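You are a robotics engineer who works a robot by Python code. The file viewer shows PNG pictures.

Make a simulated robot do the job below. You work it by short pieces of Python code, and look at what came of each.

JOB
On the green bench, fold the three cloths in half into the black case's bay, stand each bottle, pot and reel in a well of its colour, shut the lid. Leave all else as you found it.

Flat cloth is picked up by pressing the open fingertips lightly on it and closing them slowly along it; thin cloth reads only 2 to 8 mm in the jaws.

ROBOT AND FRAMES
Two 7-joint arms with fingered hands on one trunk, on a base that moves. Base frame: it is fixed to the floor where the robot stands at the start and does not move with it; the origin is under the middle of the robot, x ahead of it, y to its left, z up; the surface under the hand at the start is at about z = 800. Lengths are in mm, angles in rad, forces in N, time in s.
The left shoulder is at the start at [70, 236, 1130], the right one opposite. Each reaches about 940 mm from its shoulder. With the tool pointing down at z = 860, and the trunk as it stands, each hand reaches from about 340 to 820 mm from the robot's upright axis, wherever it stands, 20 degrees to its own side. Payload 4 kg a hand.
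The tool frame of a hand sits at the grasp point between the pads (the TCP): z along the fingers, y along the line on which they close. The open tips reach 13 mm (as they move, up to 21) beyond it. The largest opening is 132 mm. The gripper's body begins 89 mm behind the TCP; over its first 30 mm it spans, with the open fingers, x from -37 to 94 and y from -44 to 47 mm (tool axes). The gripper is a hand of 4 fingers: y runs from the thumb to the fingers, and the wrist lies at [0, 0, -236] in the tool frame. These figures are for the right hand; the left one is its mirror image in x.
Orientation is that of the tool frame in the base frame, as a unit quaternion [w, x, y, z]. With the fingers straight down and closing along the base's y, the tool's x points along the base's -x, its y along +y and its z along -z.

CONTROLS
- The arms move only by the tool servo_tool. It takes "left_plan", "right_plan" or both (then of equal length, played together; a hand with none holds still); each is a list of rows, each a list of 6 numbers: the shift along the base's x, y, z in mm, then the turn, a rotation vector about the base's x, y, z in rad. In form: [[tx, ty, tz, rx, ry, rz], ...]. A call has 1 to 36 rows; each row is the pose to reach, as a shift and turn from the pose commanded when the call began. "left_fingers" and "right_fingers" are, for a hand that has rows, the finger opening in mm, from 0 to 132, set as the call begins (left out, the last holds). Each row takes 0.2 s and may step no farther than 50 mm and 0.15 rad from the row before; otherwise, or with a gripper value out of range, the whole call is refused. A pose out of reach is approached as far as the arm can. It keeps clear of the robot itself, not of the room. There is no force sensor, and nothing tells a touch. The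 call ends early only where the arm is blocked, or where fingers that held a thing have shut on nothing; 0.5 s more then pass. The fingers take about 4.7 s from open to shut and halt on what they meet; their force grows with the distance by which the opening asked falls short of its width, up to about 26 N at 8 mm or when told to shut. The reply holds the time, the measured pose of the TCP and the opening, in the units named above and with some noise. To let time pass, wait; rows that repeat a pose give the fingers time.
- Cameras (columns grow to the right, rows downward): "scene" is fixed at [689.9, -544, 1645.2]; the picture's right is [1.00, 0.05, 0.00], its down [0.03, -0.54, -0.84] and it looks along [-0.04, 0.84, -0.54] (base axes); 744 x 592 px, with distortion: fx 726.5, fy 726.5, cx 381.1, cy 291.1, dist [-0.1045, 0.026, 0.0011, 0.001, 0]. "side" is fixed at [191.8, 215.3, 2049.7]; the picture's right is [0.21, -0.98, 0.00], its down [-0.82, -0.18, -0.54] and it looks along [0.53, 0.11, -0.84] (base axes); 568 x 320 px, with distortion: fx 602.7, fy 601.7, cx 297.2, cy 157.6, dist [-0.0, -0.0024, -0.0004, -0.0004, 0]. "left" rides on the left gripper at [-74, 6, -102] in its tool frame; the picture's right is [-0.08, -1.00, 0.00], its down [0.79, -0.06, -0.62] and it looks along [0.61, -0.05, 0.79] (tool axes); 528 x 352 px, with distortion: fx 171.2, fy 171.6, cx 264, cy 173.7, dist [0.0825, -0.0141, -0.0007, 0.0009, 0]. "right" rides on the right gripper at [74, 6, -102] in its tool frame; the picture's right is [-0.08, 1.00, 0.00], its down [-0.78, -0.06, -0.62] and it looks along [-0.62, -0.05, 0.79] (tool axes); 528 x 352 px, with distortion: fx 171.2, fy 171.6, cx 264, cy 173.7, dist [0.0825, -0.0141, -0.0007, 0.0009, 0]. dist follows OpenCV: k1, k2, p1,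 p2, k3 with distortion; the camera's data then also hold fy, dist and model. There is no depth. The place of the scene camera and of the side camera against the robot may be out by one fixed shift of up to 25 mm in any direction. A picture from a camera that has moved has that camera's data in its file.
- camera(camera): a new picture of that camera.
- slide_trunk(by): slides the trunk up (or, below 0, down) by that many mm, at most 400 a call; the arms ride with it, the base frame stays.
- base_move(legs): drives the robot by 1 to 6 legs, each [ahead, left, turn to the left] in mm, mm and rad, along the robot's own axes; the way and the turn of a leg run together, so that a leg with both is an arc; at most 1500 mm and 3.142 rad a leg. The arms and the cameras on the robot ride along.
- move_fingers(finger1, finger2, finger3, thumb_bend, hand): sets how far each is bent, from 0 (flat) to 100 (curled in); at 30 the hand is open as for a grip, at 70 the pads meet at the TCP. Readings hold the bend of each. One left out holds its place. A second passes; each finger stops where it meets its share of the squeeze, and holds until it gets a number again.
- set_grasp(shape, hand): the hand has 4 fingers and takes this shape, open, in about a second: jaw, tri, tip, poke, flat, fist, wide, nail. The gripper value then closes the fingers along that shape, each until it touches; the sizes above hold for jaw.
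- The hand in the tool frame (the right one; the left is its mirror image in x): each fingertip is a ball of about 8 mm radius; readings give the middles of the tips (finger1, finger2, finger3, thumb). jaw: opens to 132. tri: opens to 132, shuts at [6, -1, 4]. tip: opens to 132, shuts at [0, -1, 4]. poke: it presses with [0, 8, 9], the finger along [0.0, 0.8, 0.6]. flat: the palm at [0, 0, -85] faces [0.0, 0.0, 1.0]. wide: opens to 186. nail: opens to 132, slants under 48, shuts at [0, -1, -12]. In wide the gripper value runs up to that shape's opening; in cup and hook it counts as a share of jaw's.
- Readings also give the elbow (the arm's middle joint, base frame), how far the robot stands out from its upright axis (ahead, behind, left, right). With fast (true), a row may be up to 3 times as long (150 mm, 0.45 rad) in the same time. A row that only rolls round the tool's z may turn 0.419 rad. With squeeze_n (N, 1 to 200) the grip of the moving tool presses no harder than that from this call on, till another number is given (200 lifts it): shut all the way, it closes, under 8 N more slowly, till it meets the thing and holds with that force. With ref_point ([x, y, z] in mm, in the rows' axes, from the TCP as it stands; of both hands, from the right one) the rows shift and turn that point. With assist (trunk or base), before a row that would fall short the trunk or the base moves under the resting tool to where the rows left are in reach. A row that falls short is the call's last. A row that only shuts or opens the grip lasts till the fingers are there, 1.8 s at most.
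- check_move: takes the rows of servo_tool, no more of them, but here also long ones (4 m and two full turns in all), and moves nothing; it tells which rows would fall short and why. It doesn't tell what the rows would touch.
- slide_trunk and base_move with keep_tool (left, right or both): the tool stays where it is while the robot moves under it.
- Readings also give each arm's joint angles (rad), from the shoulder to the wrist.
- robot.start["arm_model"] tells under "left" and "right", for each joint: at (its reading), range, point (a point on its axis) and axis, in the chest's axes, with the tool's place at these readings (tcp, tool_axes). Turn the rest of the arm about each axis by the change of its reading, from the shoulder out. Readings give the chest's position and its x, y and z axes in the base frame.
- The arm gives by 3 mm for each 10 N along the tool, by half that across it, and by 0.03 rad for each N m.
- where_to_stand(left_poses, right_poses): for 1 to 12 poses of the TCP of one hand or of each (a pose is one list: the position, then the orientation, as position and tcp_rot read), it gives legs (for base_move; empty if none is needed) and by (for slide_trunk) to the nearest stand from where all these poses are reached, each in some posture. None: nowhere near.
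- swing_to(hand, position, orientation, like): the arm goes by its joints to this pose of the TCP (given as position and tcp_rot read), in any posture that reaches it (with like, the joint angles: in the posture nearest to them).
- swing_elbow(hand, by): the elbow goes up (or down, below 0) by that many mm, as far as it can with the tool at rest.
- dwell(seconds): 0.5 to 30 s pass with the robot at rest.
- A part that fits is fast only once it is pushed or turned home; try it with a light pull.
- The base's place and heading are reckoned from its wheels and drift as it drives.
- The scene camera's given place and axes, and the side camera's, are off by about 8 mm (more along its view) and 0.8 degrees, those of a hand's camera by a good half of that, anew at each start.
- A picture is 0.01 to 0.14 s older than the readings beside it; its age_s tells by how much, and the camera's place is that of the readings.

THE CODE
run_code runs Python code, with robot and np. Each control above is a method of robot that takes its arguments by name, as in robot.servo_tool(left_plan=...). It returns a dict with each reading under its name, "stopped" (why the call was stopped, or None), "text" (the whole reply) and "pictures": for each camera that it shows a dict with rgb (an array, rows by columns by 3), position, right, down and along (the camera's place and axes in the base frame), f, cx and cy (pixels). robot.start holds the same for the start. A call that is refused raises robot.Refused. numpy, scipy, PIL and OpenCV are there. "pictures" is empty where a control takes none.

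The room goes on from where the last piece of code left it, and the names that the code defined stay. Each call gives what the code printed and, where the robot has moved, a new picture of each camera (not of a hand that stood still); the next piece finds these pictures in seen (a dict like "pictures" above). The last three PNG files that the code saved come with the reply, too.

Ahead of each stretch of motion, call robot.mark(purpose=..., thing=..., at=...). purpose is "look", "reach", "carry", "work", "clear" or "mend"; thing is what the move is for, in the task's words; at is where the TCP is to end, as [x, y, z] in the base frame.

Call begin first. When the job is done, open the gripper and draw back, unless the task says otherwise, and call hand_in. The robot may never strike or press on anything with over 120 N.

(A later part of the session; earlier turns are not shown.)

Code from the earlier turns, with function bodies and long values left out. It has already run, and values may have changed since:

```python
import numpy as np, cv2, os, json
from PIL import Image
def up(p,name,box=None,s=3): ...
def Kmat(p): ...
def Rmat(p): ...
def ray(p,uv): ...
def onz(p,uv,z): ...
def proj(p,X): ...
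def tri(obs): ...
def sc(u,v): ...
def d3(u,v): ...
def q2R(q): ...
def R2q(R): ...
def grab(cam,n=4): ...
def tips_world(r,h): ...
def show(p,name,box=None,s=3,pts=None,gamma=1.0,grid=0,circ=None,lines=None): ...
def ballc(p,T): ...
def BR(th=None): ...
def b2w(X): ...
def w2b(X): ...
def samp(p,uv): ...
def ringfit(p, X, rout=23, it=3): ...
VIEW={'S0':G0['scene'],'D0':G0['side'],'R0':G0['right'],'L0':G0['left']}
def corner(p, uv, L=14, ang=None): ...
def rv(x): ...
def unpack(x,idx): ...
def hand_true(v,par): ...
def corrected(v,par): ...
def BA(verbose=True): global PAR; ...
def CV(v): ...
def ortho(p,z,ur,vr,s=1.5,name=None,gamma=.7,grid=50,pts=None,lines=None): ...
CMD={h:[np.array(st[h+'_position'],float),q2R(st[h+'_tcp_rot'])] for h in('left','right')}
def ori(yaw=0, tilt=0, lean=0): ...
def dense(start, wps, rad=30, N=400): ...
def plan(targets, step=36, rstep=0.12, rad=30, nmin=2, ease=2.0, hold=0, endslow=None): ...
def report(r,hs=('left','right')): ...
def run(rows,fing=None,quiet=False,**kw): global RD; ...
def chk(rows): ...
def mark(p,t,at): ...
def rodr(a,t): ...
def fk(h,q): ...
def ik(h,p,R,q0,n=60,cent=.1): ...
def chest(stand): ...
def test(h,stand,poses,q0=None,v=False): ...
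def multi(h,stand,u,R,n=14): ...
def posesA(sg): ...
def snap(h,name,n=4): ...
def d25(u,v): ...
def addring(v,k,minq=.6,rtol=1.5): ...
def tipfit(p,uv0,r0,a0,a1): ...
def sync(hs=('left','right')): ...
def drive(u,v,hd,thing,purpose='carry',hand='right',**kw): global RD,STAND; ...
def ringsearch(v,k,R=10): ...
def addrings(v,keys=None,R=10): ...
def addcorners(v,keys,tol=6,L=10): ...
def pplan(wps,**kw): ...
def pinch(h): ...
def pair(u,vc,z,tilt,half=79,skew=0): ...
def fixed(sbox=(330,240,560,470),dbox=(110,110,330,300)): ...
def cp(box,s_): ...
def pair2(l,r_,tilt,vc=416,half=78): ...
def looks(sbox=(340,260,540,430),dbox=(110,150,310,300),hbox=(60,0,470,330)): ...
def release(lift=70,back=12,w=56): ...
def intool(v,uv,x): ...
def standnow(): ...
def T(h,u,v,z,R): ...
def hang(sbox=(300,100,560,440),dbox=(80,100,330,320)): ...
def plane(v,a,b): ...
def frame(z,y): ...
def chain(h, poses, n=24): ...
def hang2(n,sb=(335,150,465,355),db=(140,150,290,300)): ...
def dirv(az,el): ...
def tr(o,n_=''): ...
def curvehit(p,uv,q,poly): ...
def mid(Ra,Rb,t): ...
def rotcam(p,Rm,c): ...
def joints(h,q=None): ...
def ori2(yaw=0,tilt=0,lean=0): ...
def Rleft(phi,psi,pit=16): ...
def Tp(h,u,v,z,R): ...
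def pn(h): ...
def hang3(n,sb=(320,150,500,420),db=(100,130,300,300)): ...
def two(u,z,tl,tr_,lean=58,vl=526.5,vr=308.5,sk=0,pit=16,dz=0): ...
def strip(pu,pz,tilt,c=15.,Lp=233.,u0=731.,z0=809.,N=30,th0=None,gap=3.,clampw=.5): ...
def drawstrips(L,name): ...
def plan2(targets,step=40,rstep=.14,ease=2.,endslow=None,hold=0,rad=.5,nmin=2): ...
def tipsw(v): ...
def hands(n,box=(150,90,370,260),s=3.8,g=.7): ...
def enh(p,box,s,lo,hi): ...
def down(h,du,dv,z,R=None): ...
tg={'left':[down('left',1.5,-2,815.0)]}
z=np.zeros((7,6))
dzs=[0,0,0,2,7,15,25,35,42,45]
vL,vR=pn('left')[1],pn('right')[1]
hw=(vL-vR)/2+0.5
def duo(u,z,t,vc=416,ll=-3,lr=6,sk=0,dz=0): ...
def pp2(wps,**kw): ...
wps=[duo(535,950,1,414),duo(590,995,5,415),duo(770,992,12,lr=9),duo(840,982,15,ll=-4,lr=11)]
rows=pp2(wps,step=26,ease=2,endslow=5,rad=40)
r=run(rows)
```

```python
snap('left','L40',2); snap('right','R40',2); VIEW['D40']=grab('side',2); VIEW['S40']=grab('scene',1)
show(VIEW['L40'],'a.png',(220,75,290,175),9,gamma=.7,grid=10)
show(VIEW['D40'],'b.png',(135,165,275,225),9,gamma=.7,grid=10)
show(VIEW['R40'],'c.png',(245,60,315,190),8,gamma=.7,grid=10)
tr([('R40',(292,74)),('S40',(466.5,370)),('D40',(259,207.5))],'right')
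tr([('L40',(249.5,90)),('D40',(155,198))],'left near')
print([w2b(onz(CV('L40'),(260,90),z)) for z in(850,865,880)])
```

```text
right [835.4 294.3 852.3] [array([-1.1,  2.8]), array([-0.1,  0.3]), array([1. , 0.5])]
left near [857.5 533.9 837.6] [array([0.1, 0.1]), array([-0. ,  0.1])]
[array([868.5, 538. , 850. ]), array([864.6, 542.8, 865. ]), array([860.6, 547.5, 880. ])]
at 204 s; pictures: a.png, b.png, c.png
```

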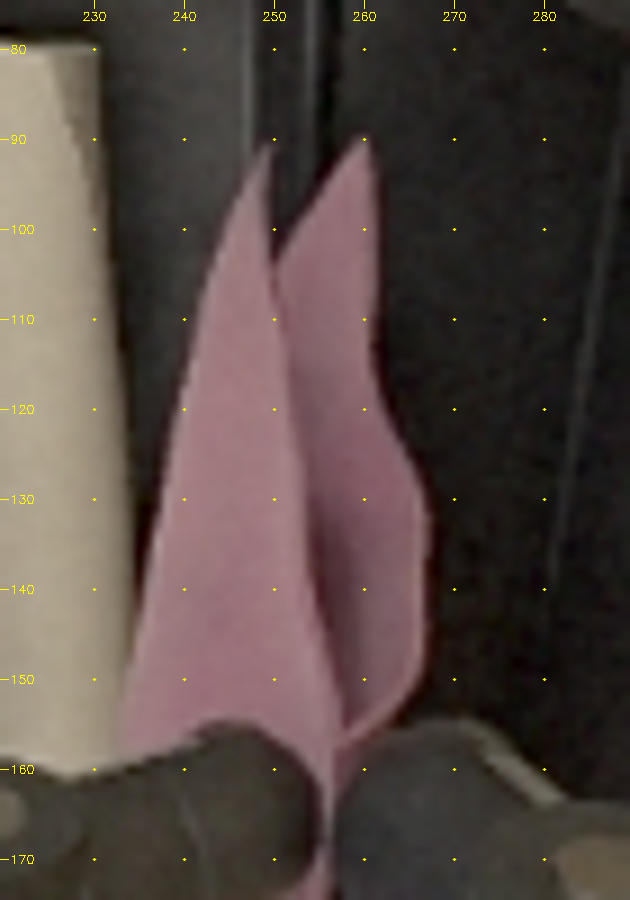

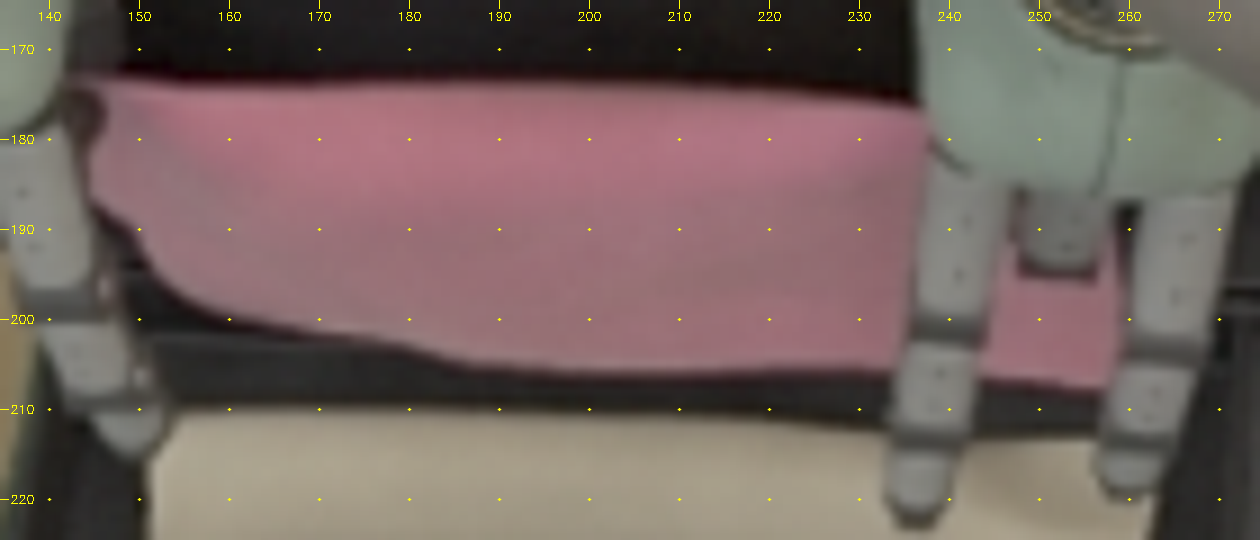

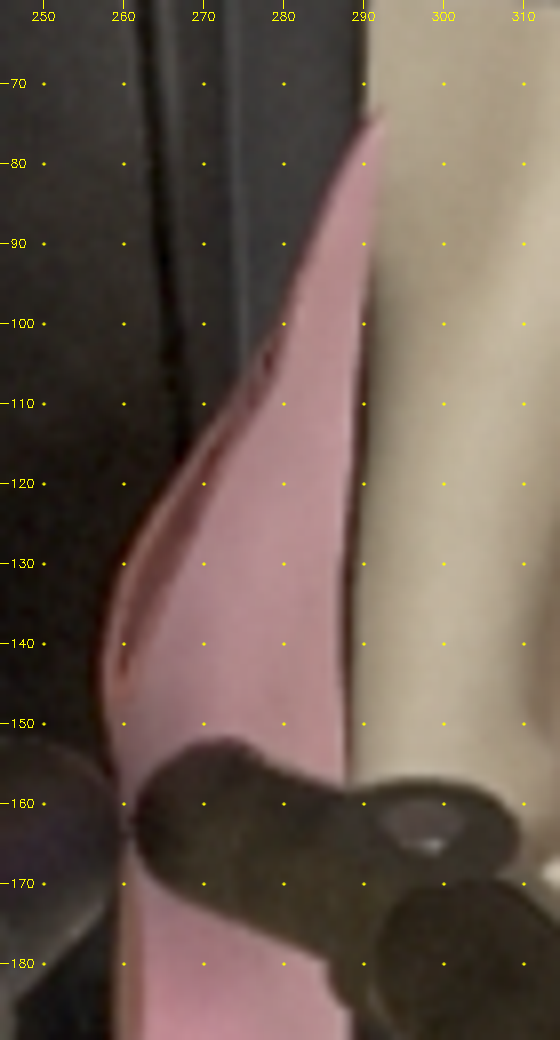

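```python
def duo2(l,r_,t,vc=416,ll=-3,lr=7): return {'left':Tp('left',l[0],vc+hw,l[1],ori2(90,t,ll)),'right':Tp('right',r_[0],vc-hw,r_[1],ori2(90,t,lr))}
wps=[duo2((840,950),(848,950),15,ll=-4,lr=11),duo2((834,924),(830,922),13,lr=10),duo2((800,888),(797,888),7),duo2((772,862),(764,857),2),duo2((755,849),(735,835),2)]
rows=pp2(wps,step=15,ease=2,endslow=3,rad=12); chk(rows)
mark('carry','pink cloth',wps[-1]['right'][0]); r=run(rows)
hang3(41,sb=(330,240,510,420),db=(110,160,300,300))
```

```text
16 every row is in reach
left fingertips at the last pose, as now bent (base frame): [[578.0, 653.0, 845.0], [651.0, 642.0, 849.0], [587.0, 608.0, 847.0], [669.0, 645.0, 851.0]]
right fingertips at the last pose, as now bent (base frame): [[600.0, 383.0, 831.0], [664.0, 417.0, 836.0], [581.0, 426.0, 841.0], [680.0, 420.0, 837.0]]
t 207.5 rows 16
left uvz [753.2 528.2 852.3] err [-1.4 -0.6 -1.4] rot [ 4.  -0.9  1.6] w 8.4 bend [27.0, 71.0, 27.0, 68.0]
right uvz [731.6 303.9 839.8] err [-0.   0.3 -0.5] rot [1.6 3.1 6.1] w 2.9 bend [26.0, 70.0, 15.0, 70.0]
at 208 s; pictures: scene, right, left, side, a.png, b.png, c.png
```

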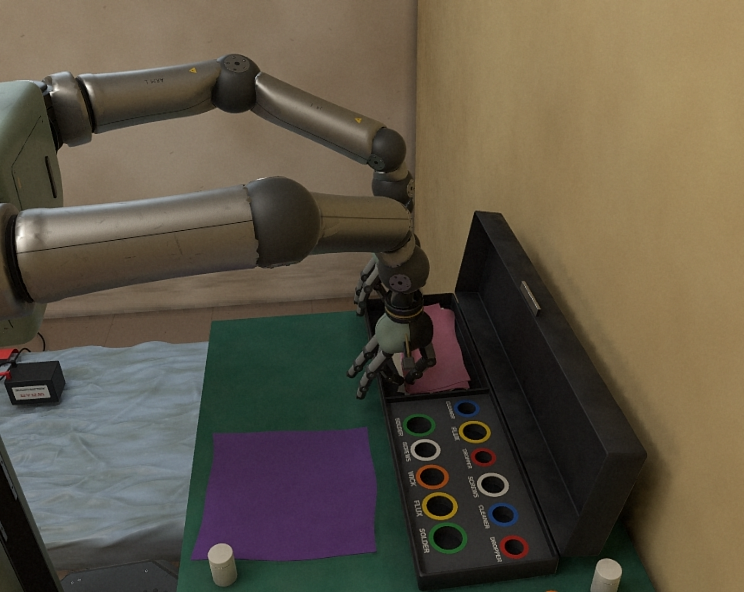

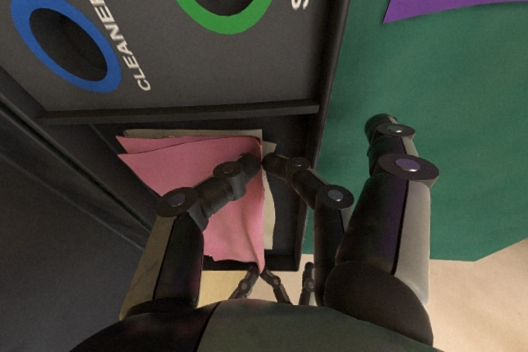

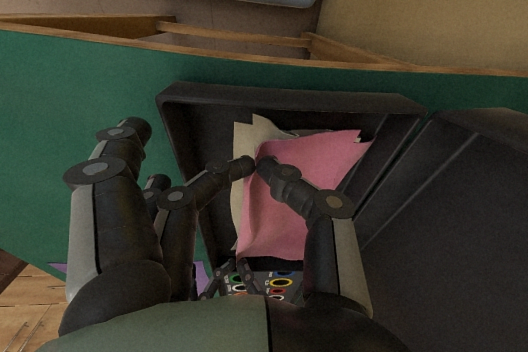

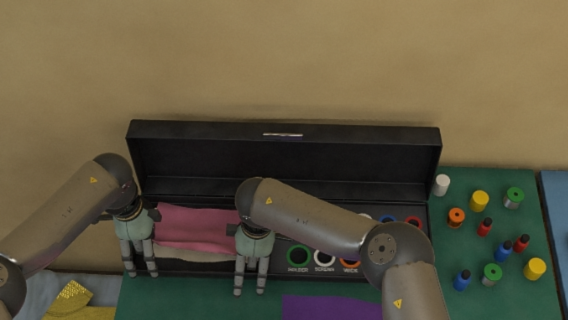

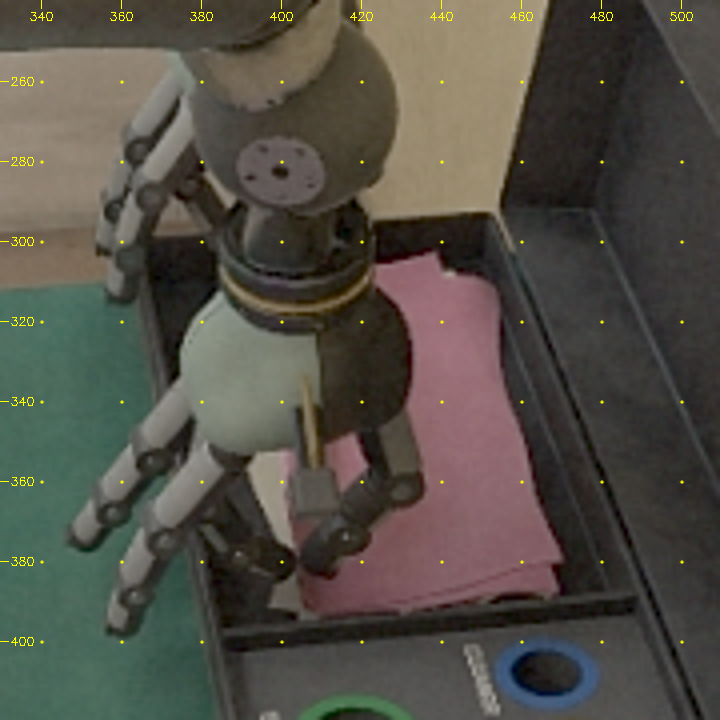

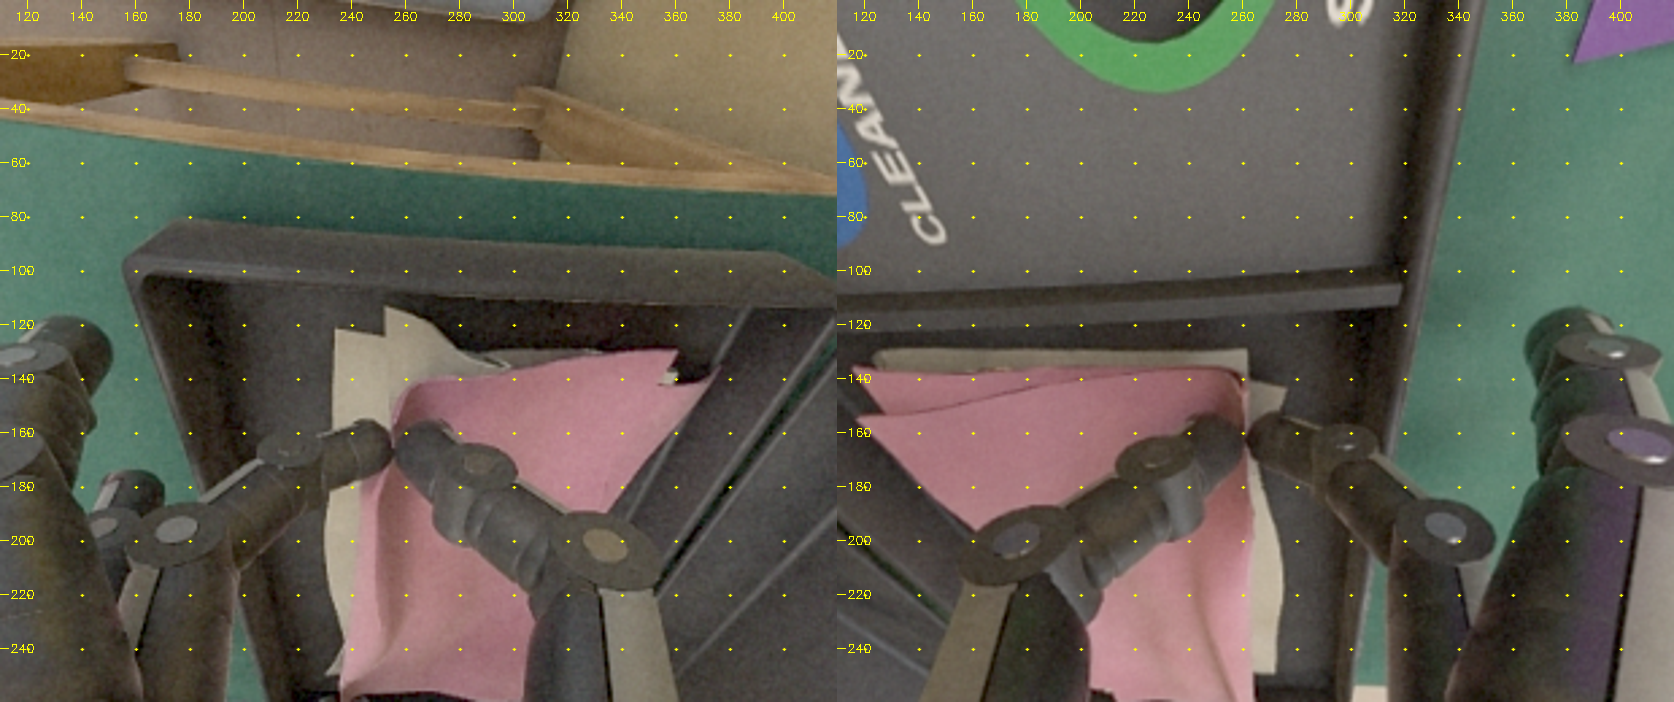

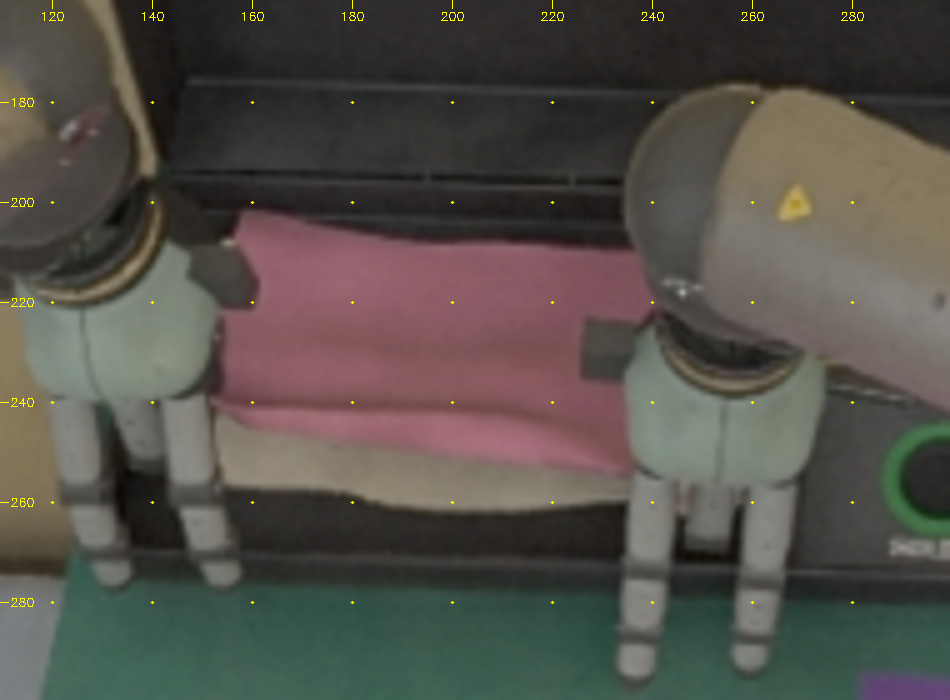

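```python
RQ={'left':ori2(87,-0.2,-4),'right':ori2(78,-0.2,2)}
S=standnow()
test('left',S,[([534,228,815],RQ['left']),([560,250,1000],RQ['left'])],v=True); test('right',S,[([523,12,815],RQ['right']),([560,30,1000],RQ['right'])],v=True)
a={h:(CMD[h][0]+b2w([-6,0,30]),CMD[h][1]) for h in('left','right')}
b={'left':Tp('left',715,505,925,ori2(90,2,-3)),'right':Tp('right',700,285,920,ori2(88,2,6))}
c_={'left':Tp('left',560,260,900,RQ['left']),'right':Tp('right',545,40,900,RQ['right'])}
d={'left':Tp('left',535.5,226,838,RQ['left']),'right':Tp('right',524.5,12,838,RQ['right'])}
rows=pp2([a,b,c_,d],step=34,ease=4,endslow=3,rad=35)
rows={h:np.r_[np.zeros((3,6)),rows[h]] for h in rows}; chk(rows)
z=np.zeros((4,6)); mark('clear','pink cloth',a['right'][0]); r=run({'left':z,'right':z},{'left':26,'right':26},quiet=True); print(r['stopped'])
if r['stopped']: sync()
rows=pp2([a,b,c_,d],step=34,ease=4,endslow=3,rad=35)
mark('reach','purple cloth',d['right'][0]); r=run(rows,{'left':44,'right':44})
VIEW['S42']=grab('scene',2); VIEW['D42']=grab('side',3); snap('left','L42',4); snap('right','R42',4)
print(tipsw('L42'),tipsw('R42'))
Image.fromarray(np.concatenate([ortho(CV('L42'),800.5,(380,700),(20,280),2.4,None,gamma=.6,grid=20),ortho(CV('R42'),800.5,(380,700),(-80,180),2.4,None,gamma=.6,grid=20)],1)).save('a.png')
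show(VIEW['D42'],'b.png',(125,190,285,285),7,gamma=.8); show(VIEW['S42'],'c.png',(360,280,500,410),6,gamma=.7)
```

```text
left [534, 228, 815] q [1.47, 0.11, -1.93, 1.71, -1.15, -0.13, -0.14] err 0 margin 0.32 j5 elbow [ 507.7  511.4 1228.6]
left [560, 250, 1000] q [1.96, 0.18, -1.9, 1.88, -1.14, 0.29, -0.02] err 0 margin 0.33 j5 elbow [ 483.4  535.4 1395.9]
right [523, 12, 815] q [1.45, 0.99, -1.95, 2.14, -1.16, -0.29, -0.16] err 0 margin 0.30 j5 elbow [ 453.2 -251.  1233.3]
right [560, 30, 1000] q [2.04, 0.93, -2.0, 2.24, -1.33, 0.2, 0.02] err 0 margin 0.14 j5 elbow [ 451.  -238.6 1363.7]
20 every row is in reach
left fingertips at the last pose, as now bent (base frame): [[411.0, 327.0, 836.0], [483.0, 311.0, 839.0], [417.0, 281.0, 840.0], [500.0, 313.0, 840.0]]
right fingertips at the last pose, as now bent (base frame): [[434.0, 75.0, 839.0], [503.0, 95.0, 839.0], [425.0, 121.0, 846.0], [521.0, 94.0, 840.0]]
None
t 213.7 rows 17
left uvz [534.4 229.3 841.4] err [-0.8 -0.3 -1.4] rot [ 0.4 -0.3 -1. ] w 43.2 bend [0.0, 57.0, 2.0, 57.0]
right uvz [521.    9.8 843.2] err [-0.3 -0.  -0.2] rot [-2.8 -0.9  1.9] w 43.4 bend [1.0, 57.0, 1.0, 57.0]
[[429.3 255.5 852.2]
 [501.  227.1 836.9]
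 [429.8 209.4 853.6]
 [561.9 224.7 837.5]] [[420.    8.1 853.8]
 [493.9  16.8 839. ]
 [426.5  54.4 857.2]
 [553.    4.4 838.5]]
at 214 s; pictures: scene, right, left, side, a.png, b.png, c.png
```

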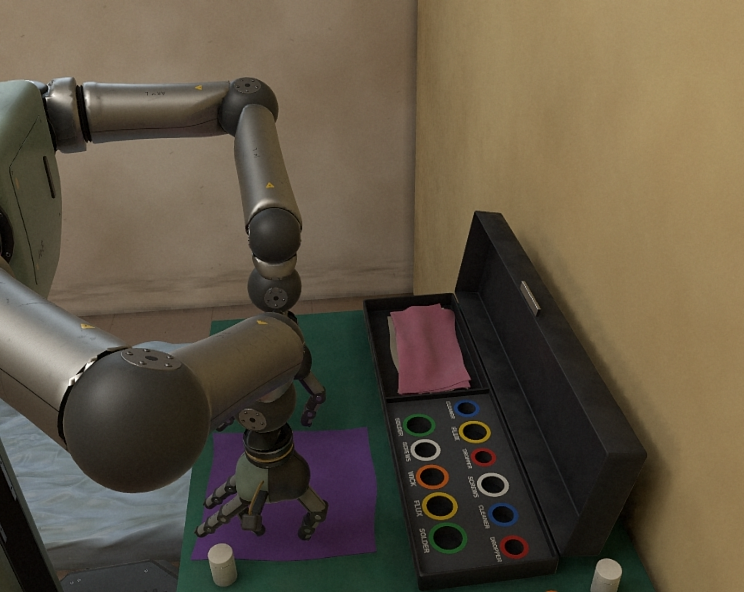

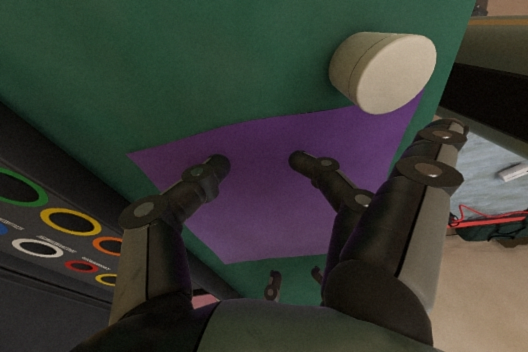

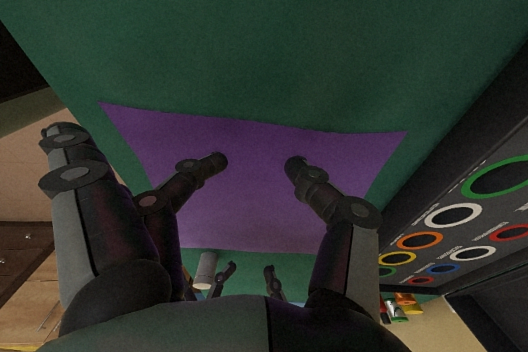

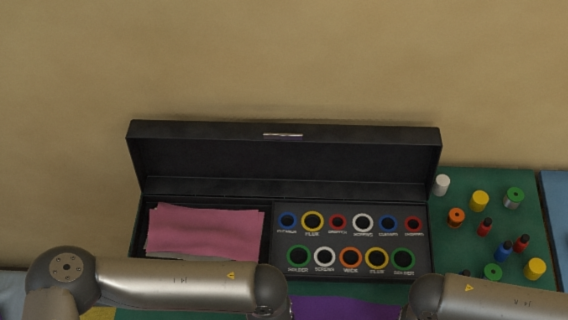

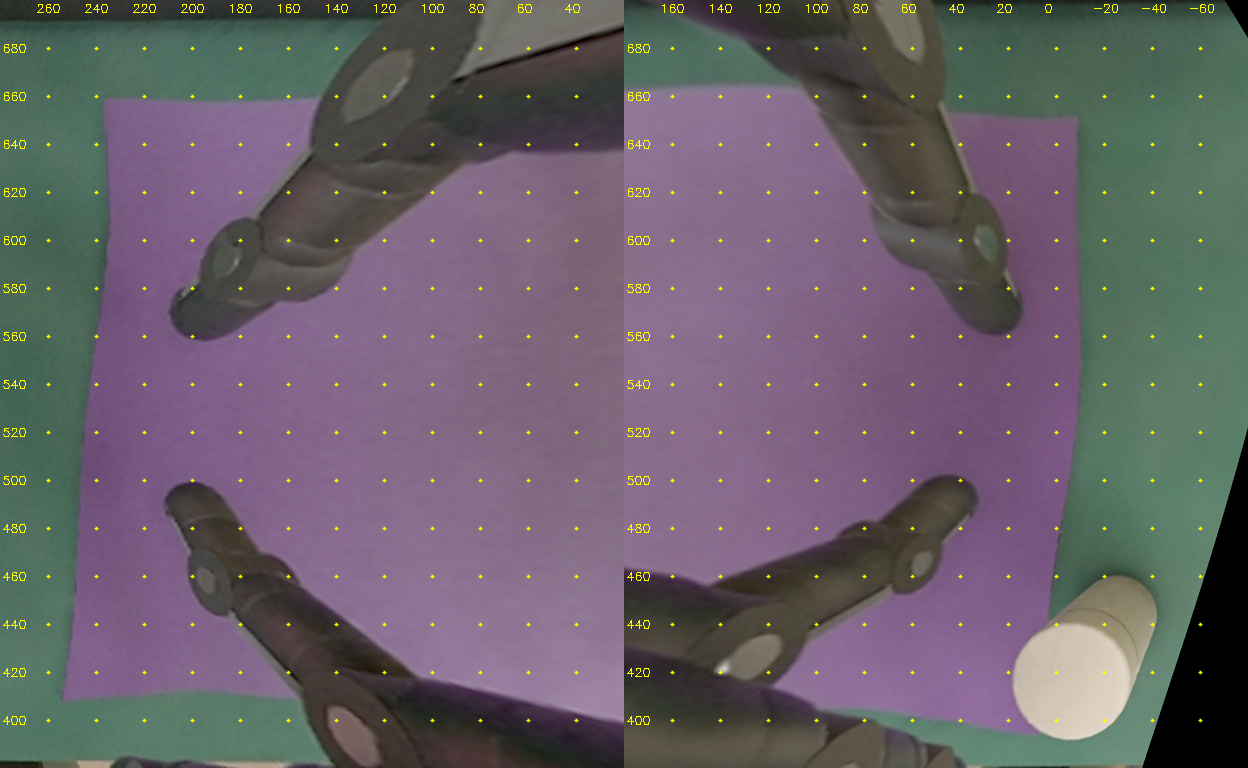

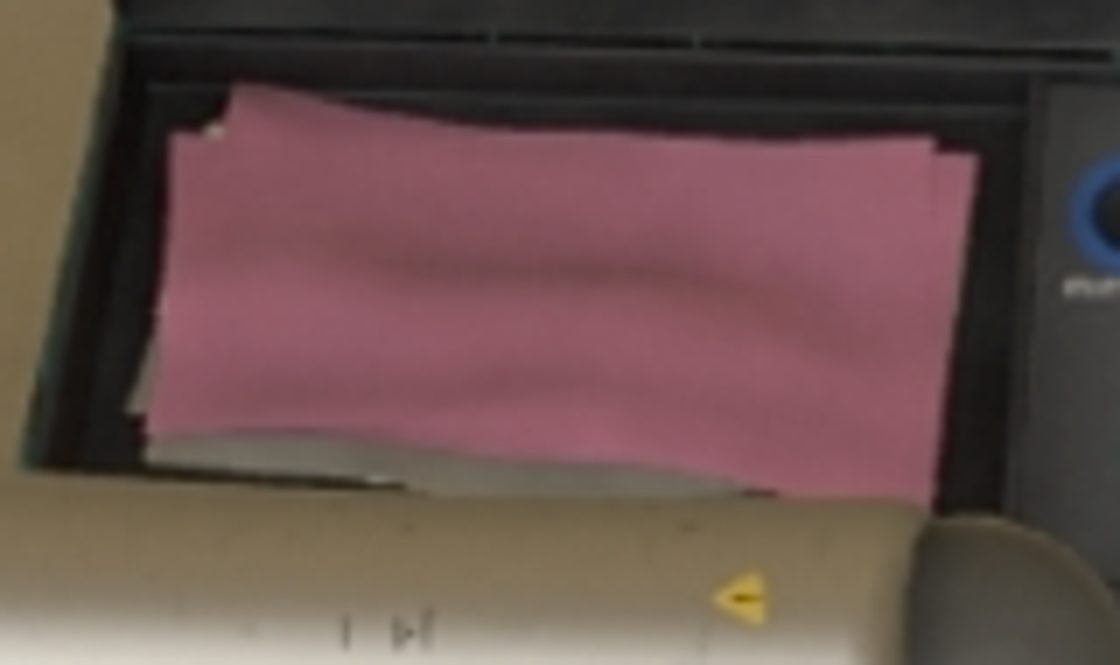

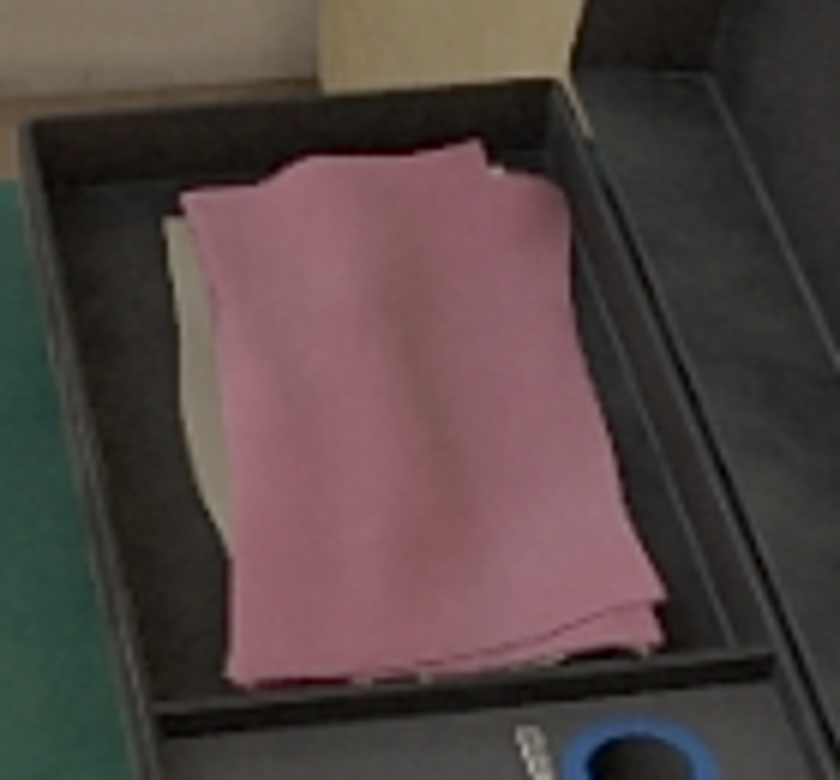

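```python
RQ['right']=ori2(76.5,-0.2,2)
tg={'left':[down('left',2.2,-0.5,815.0)],'right':[down('right',0.3,3.5,816.3,RQ['right'])]}
rows=plan2(tg,step=11,ease=1,endslow=3,hold=1)
mark('reach','purple cloth',tg['right'][0][0]); r=run(rows)
print(r['left_fingertips'],r['right_fingertips'])
snap('left','L43',4); snap('right','R43',4); print(tipsw('L43'),tipsw('R43'))
Image.fromarray(np.concatenate([ortho(CV('L43'),800.5,(380,700),(20,280),2.4,None,gamma=.6,grid=20),ortho(CV('R43'),800.5,(380,700),(-80,180),2.4,None,gamma=.6,grid=20)],1)).save('a.png')
Image.fromarray(np.concatenate([np.concatenate([show(VIEW[v],None,(200,135,320,195),6,gamma=.5) for v in vs],1) for vs in(('L43','R43'),('L35','R35'))],0)).save('b.png')
```

```text
t 215.0 rows 6
left uvz [536.4 228.3 814.8] err [-1.  -0.7 -0.2] rot [ 0.4 -0.3 -1. ] w 43.2 bend [0.0, 57.0, 2.0, 57.0]
right uvz [521.5  13.6 816.8] err [-0.2  0.3  0.5] rot [0.6 0.8 6.9] w 43.4 bend [1.0, 57.0, 1.0, 57.0]
[[-23.1, 103.1, -12.2], [0.2, 30.0, 4.7], [22.8, 100.2, -10.0], [-0.5, -31.0, 3.9]] [[23.2, 100.2, -10.4], [0.1, 29.5, 4.6], [-23.5, 103.3, -12.1], [0.1, -30.9, 4.6]]
[[431.5 254.6 825.6]
 [503.2 226.3 810.4]
 [432.  208.6 827. ]
 [564.2 223.8 811.1]] [[420.3  13.7 827.7]
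 [494.3  20.8 812.7]
 [427.8  59.8 831.2]
 [553.1   7.2 812. ]]
at 215 s; pictures: scene, right, left, side, a.png, b.png
```

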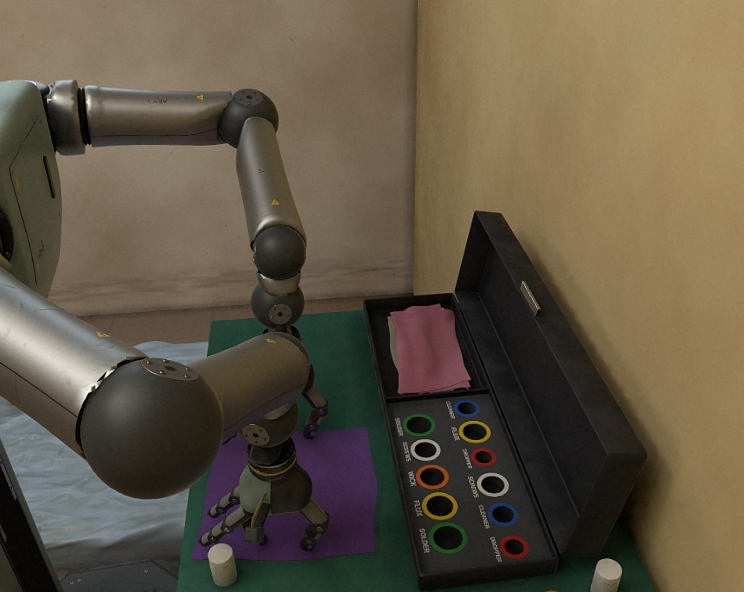

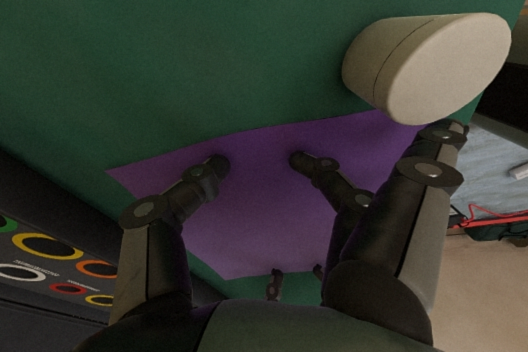

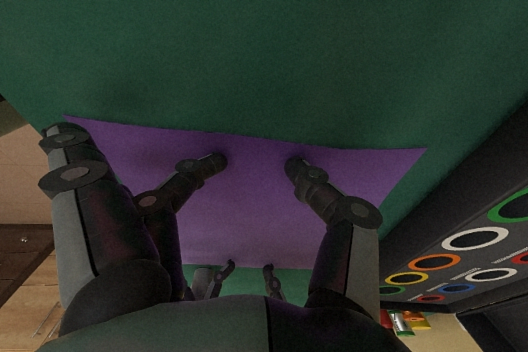

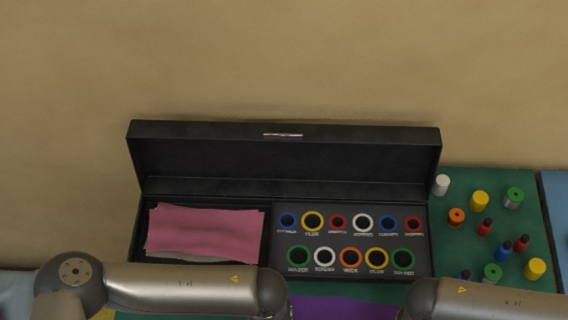

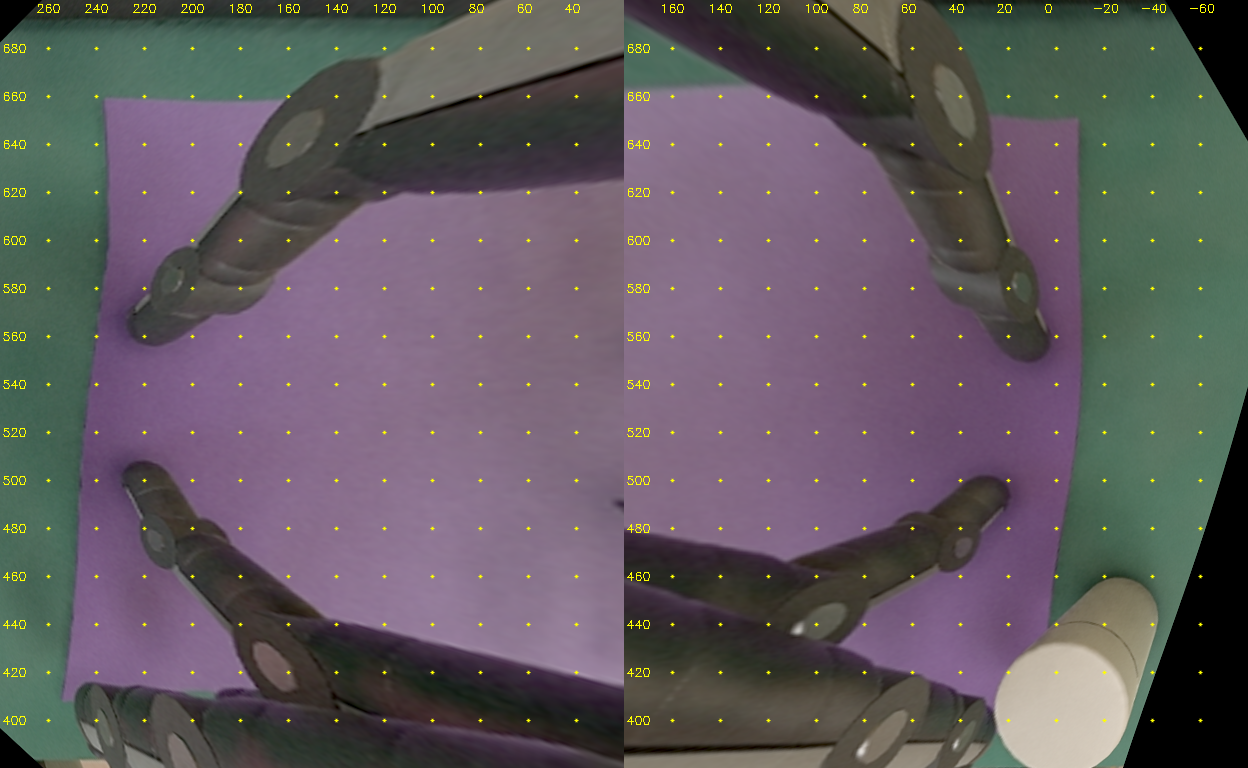

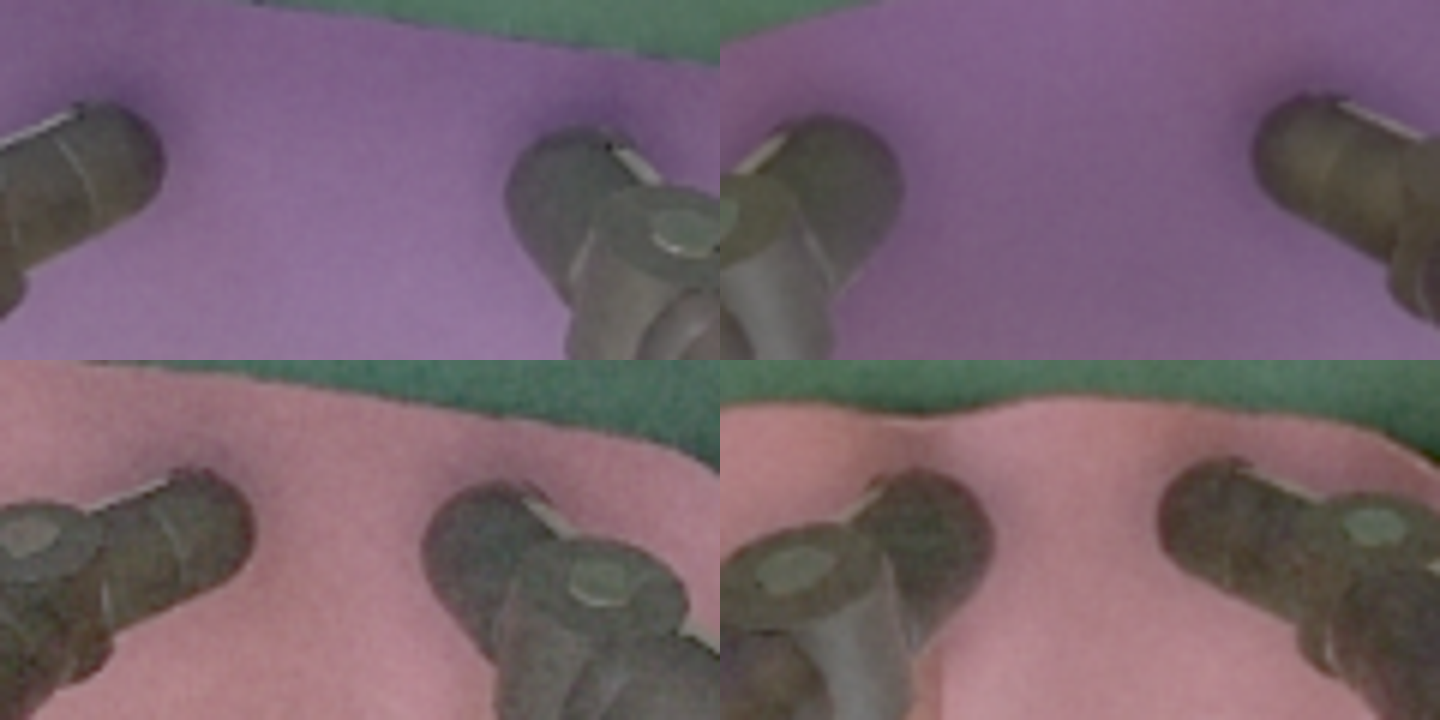

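```python
zl=np.zeros((6,6)); zl[:,2]=-0.5; zr=np.zeros((6,6))
mark('work','purple cloth',CMD['right'][0]); r=run({'left':zl,'right':zr},{'left':18,'right':18},squeeze_n=6)
print(r['left_fingertips'],r['right_fingertips'])
hands(44,box=(170,100,350,250),s=4.6,g=.55); VIEW['S44']=grab('scene',1)
snap('left','L44',3); snap('right','R44',3); print(tipsw('L44'),tipsw('R44'))
Image.fromarray(np.concatenate([ortho(CV('L44'),800.5,(380,700),(20,280),2.4,None,gamma=.6,grid=20),ortho(CV('R44'),800.5,(380,700),(-80,180),2.4,None,gamma=.6,grid=20)],1)).save('a.png')
```

```text
t 216.8 rows 6
STOPPED: stopped in row 1 (left hand): the held thing left the tool; the commanded pose is now the measured one
left uvz [536.6 228.9 814.7] err [-0.8 -0.2  0.2] rot [ 2.   0.9 -1.1] w 15.8 bend [5.0, 70.0, 6.0, 64.0]
right uvz [521.7  13.4 816.7] err [0.1 0.  0.4] rot [0.6 0.8 6.9] w 16.3 bend [6.0, 70.0, 5.0, 65.0]
[[-22.8, 98.5, -9.6], [0.4, 9.8, 2.5], [23.5, 98.3, -9.1], [-0.4, -17.2, 2.5]] [[22.6, 97.5, -7.0], [-0.4, 9.7, 3.1], [-23.6, 97.4, -7.8], [0.3, -15.9, 2.9]]
[[435.7 254.4 823.2]
 [522.9 225.7 812.7]
 [433.4 208.3 826.3]
 [550.  225.1 812.5]] [[422.8  13.8 824.5]
 [513.5  16.8 814.1]
 [433.3  58.7 827. ]
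 [538.2  10.3 814. ]]
at 217 s; pictures: scene, right, left, side, b.png, a.png
```

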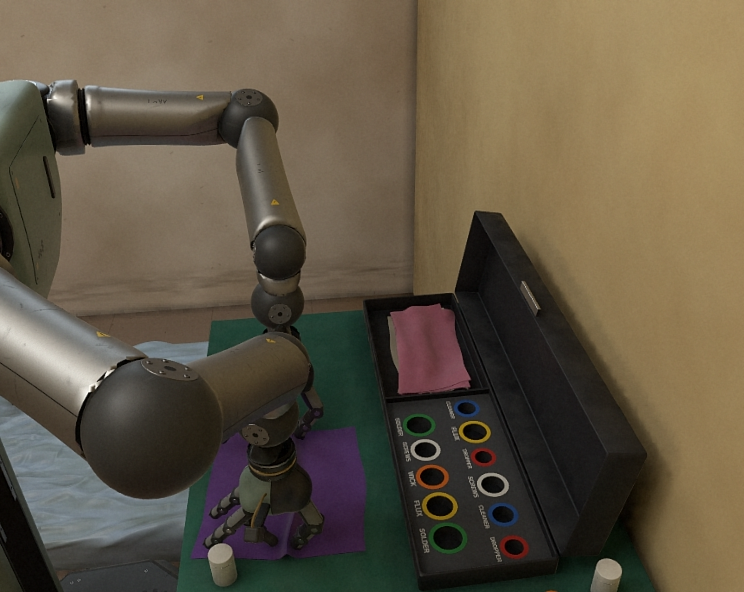

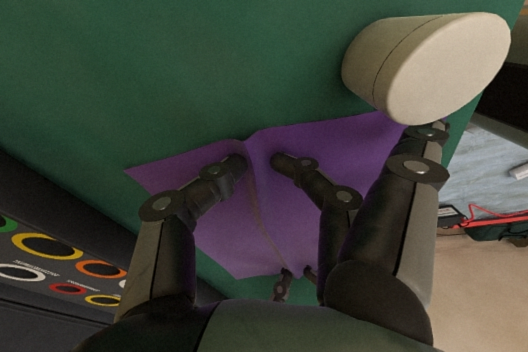

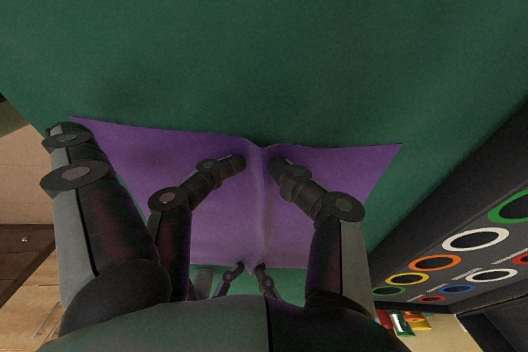

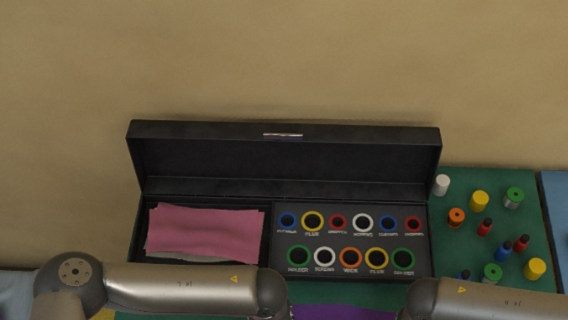

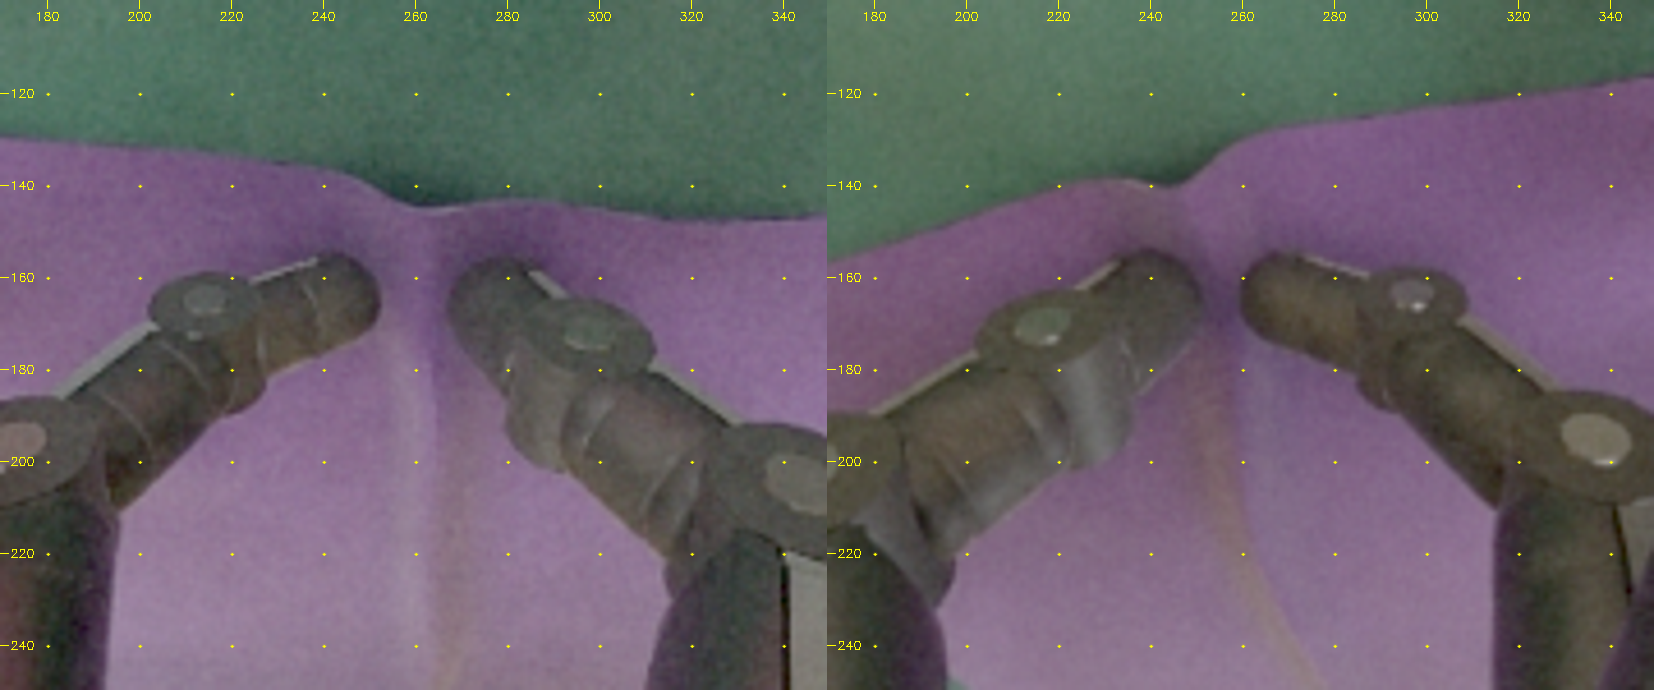

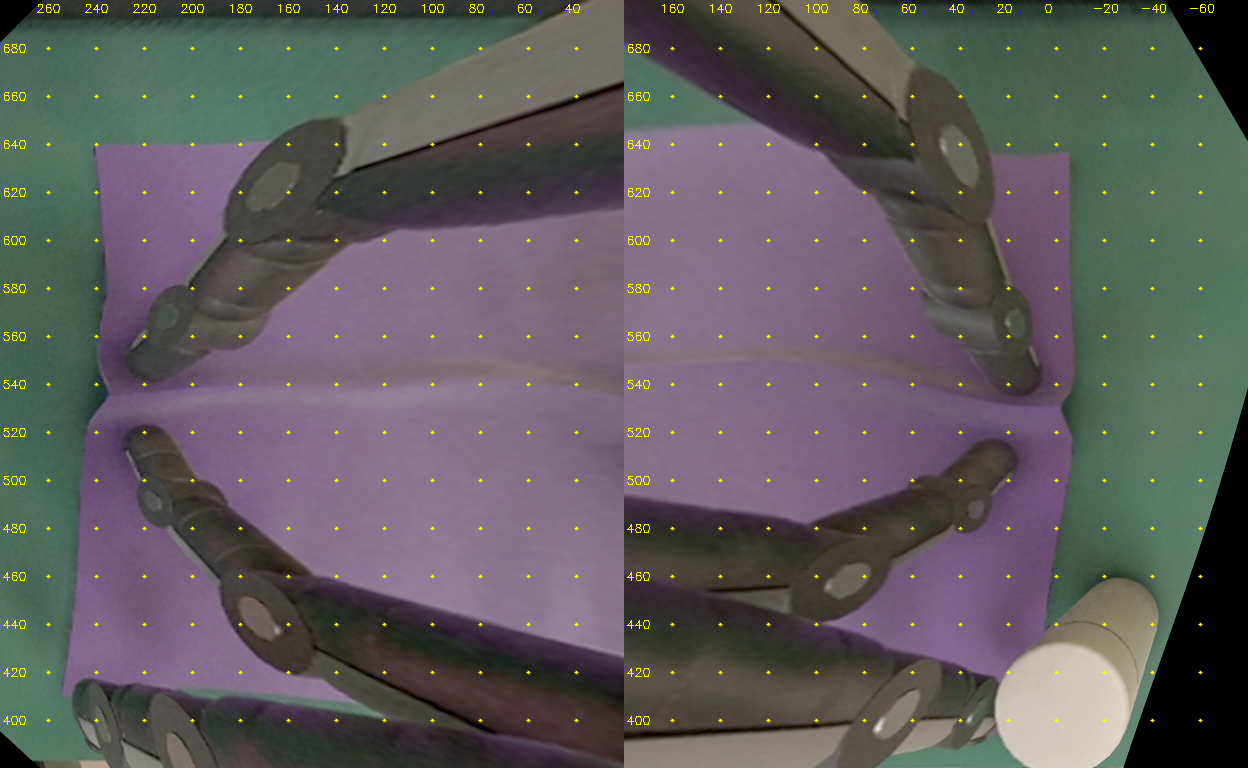

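```python
sync()
z=np.zeros((4,6)); z[:,2]=-0.7
mark('work','purple cloth',CMD['right'][0]); r=run({'left':z,'right':z},{'left':0,'right':0},squeeze_n=10)
print(r['left_fingertips'],r['right_fingertips'])
if r['stopped']: sync()
hands(45,box=(190,115,330,235),s=5.9,g=.55)
```

```text
t 219.9 rows 4
left uvz [537.1 228.2 815. ] err [ 0.5 -0.7  1. ] rot [-1.6 -1.3  0. ] w 2.6 bend [19.0, 72.0, 16.0, 66.0]
right uvz [521.5  13.3 817.6] err [-0.2 -0.1  1.6] rot [0. 0. 0.] w 0.0 bend [16.0, 70.0, 17.0, 70.0]
[[-23.6, 84.9, 0.1], [0.6, 3.9, 4.9], [22.6, 86.7, -0.5], [0.8, -15.1, 3.2]] [[23.2, 86.9, -0.2], [0.0, 7.0, 5.9], [-22.9, 86.8, 0.1], [0.3, -10.1, 3.8]]
at 220 s; pictures: scene, right, left, side, b.png
```

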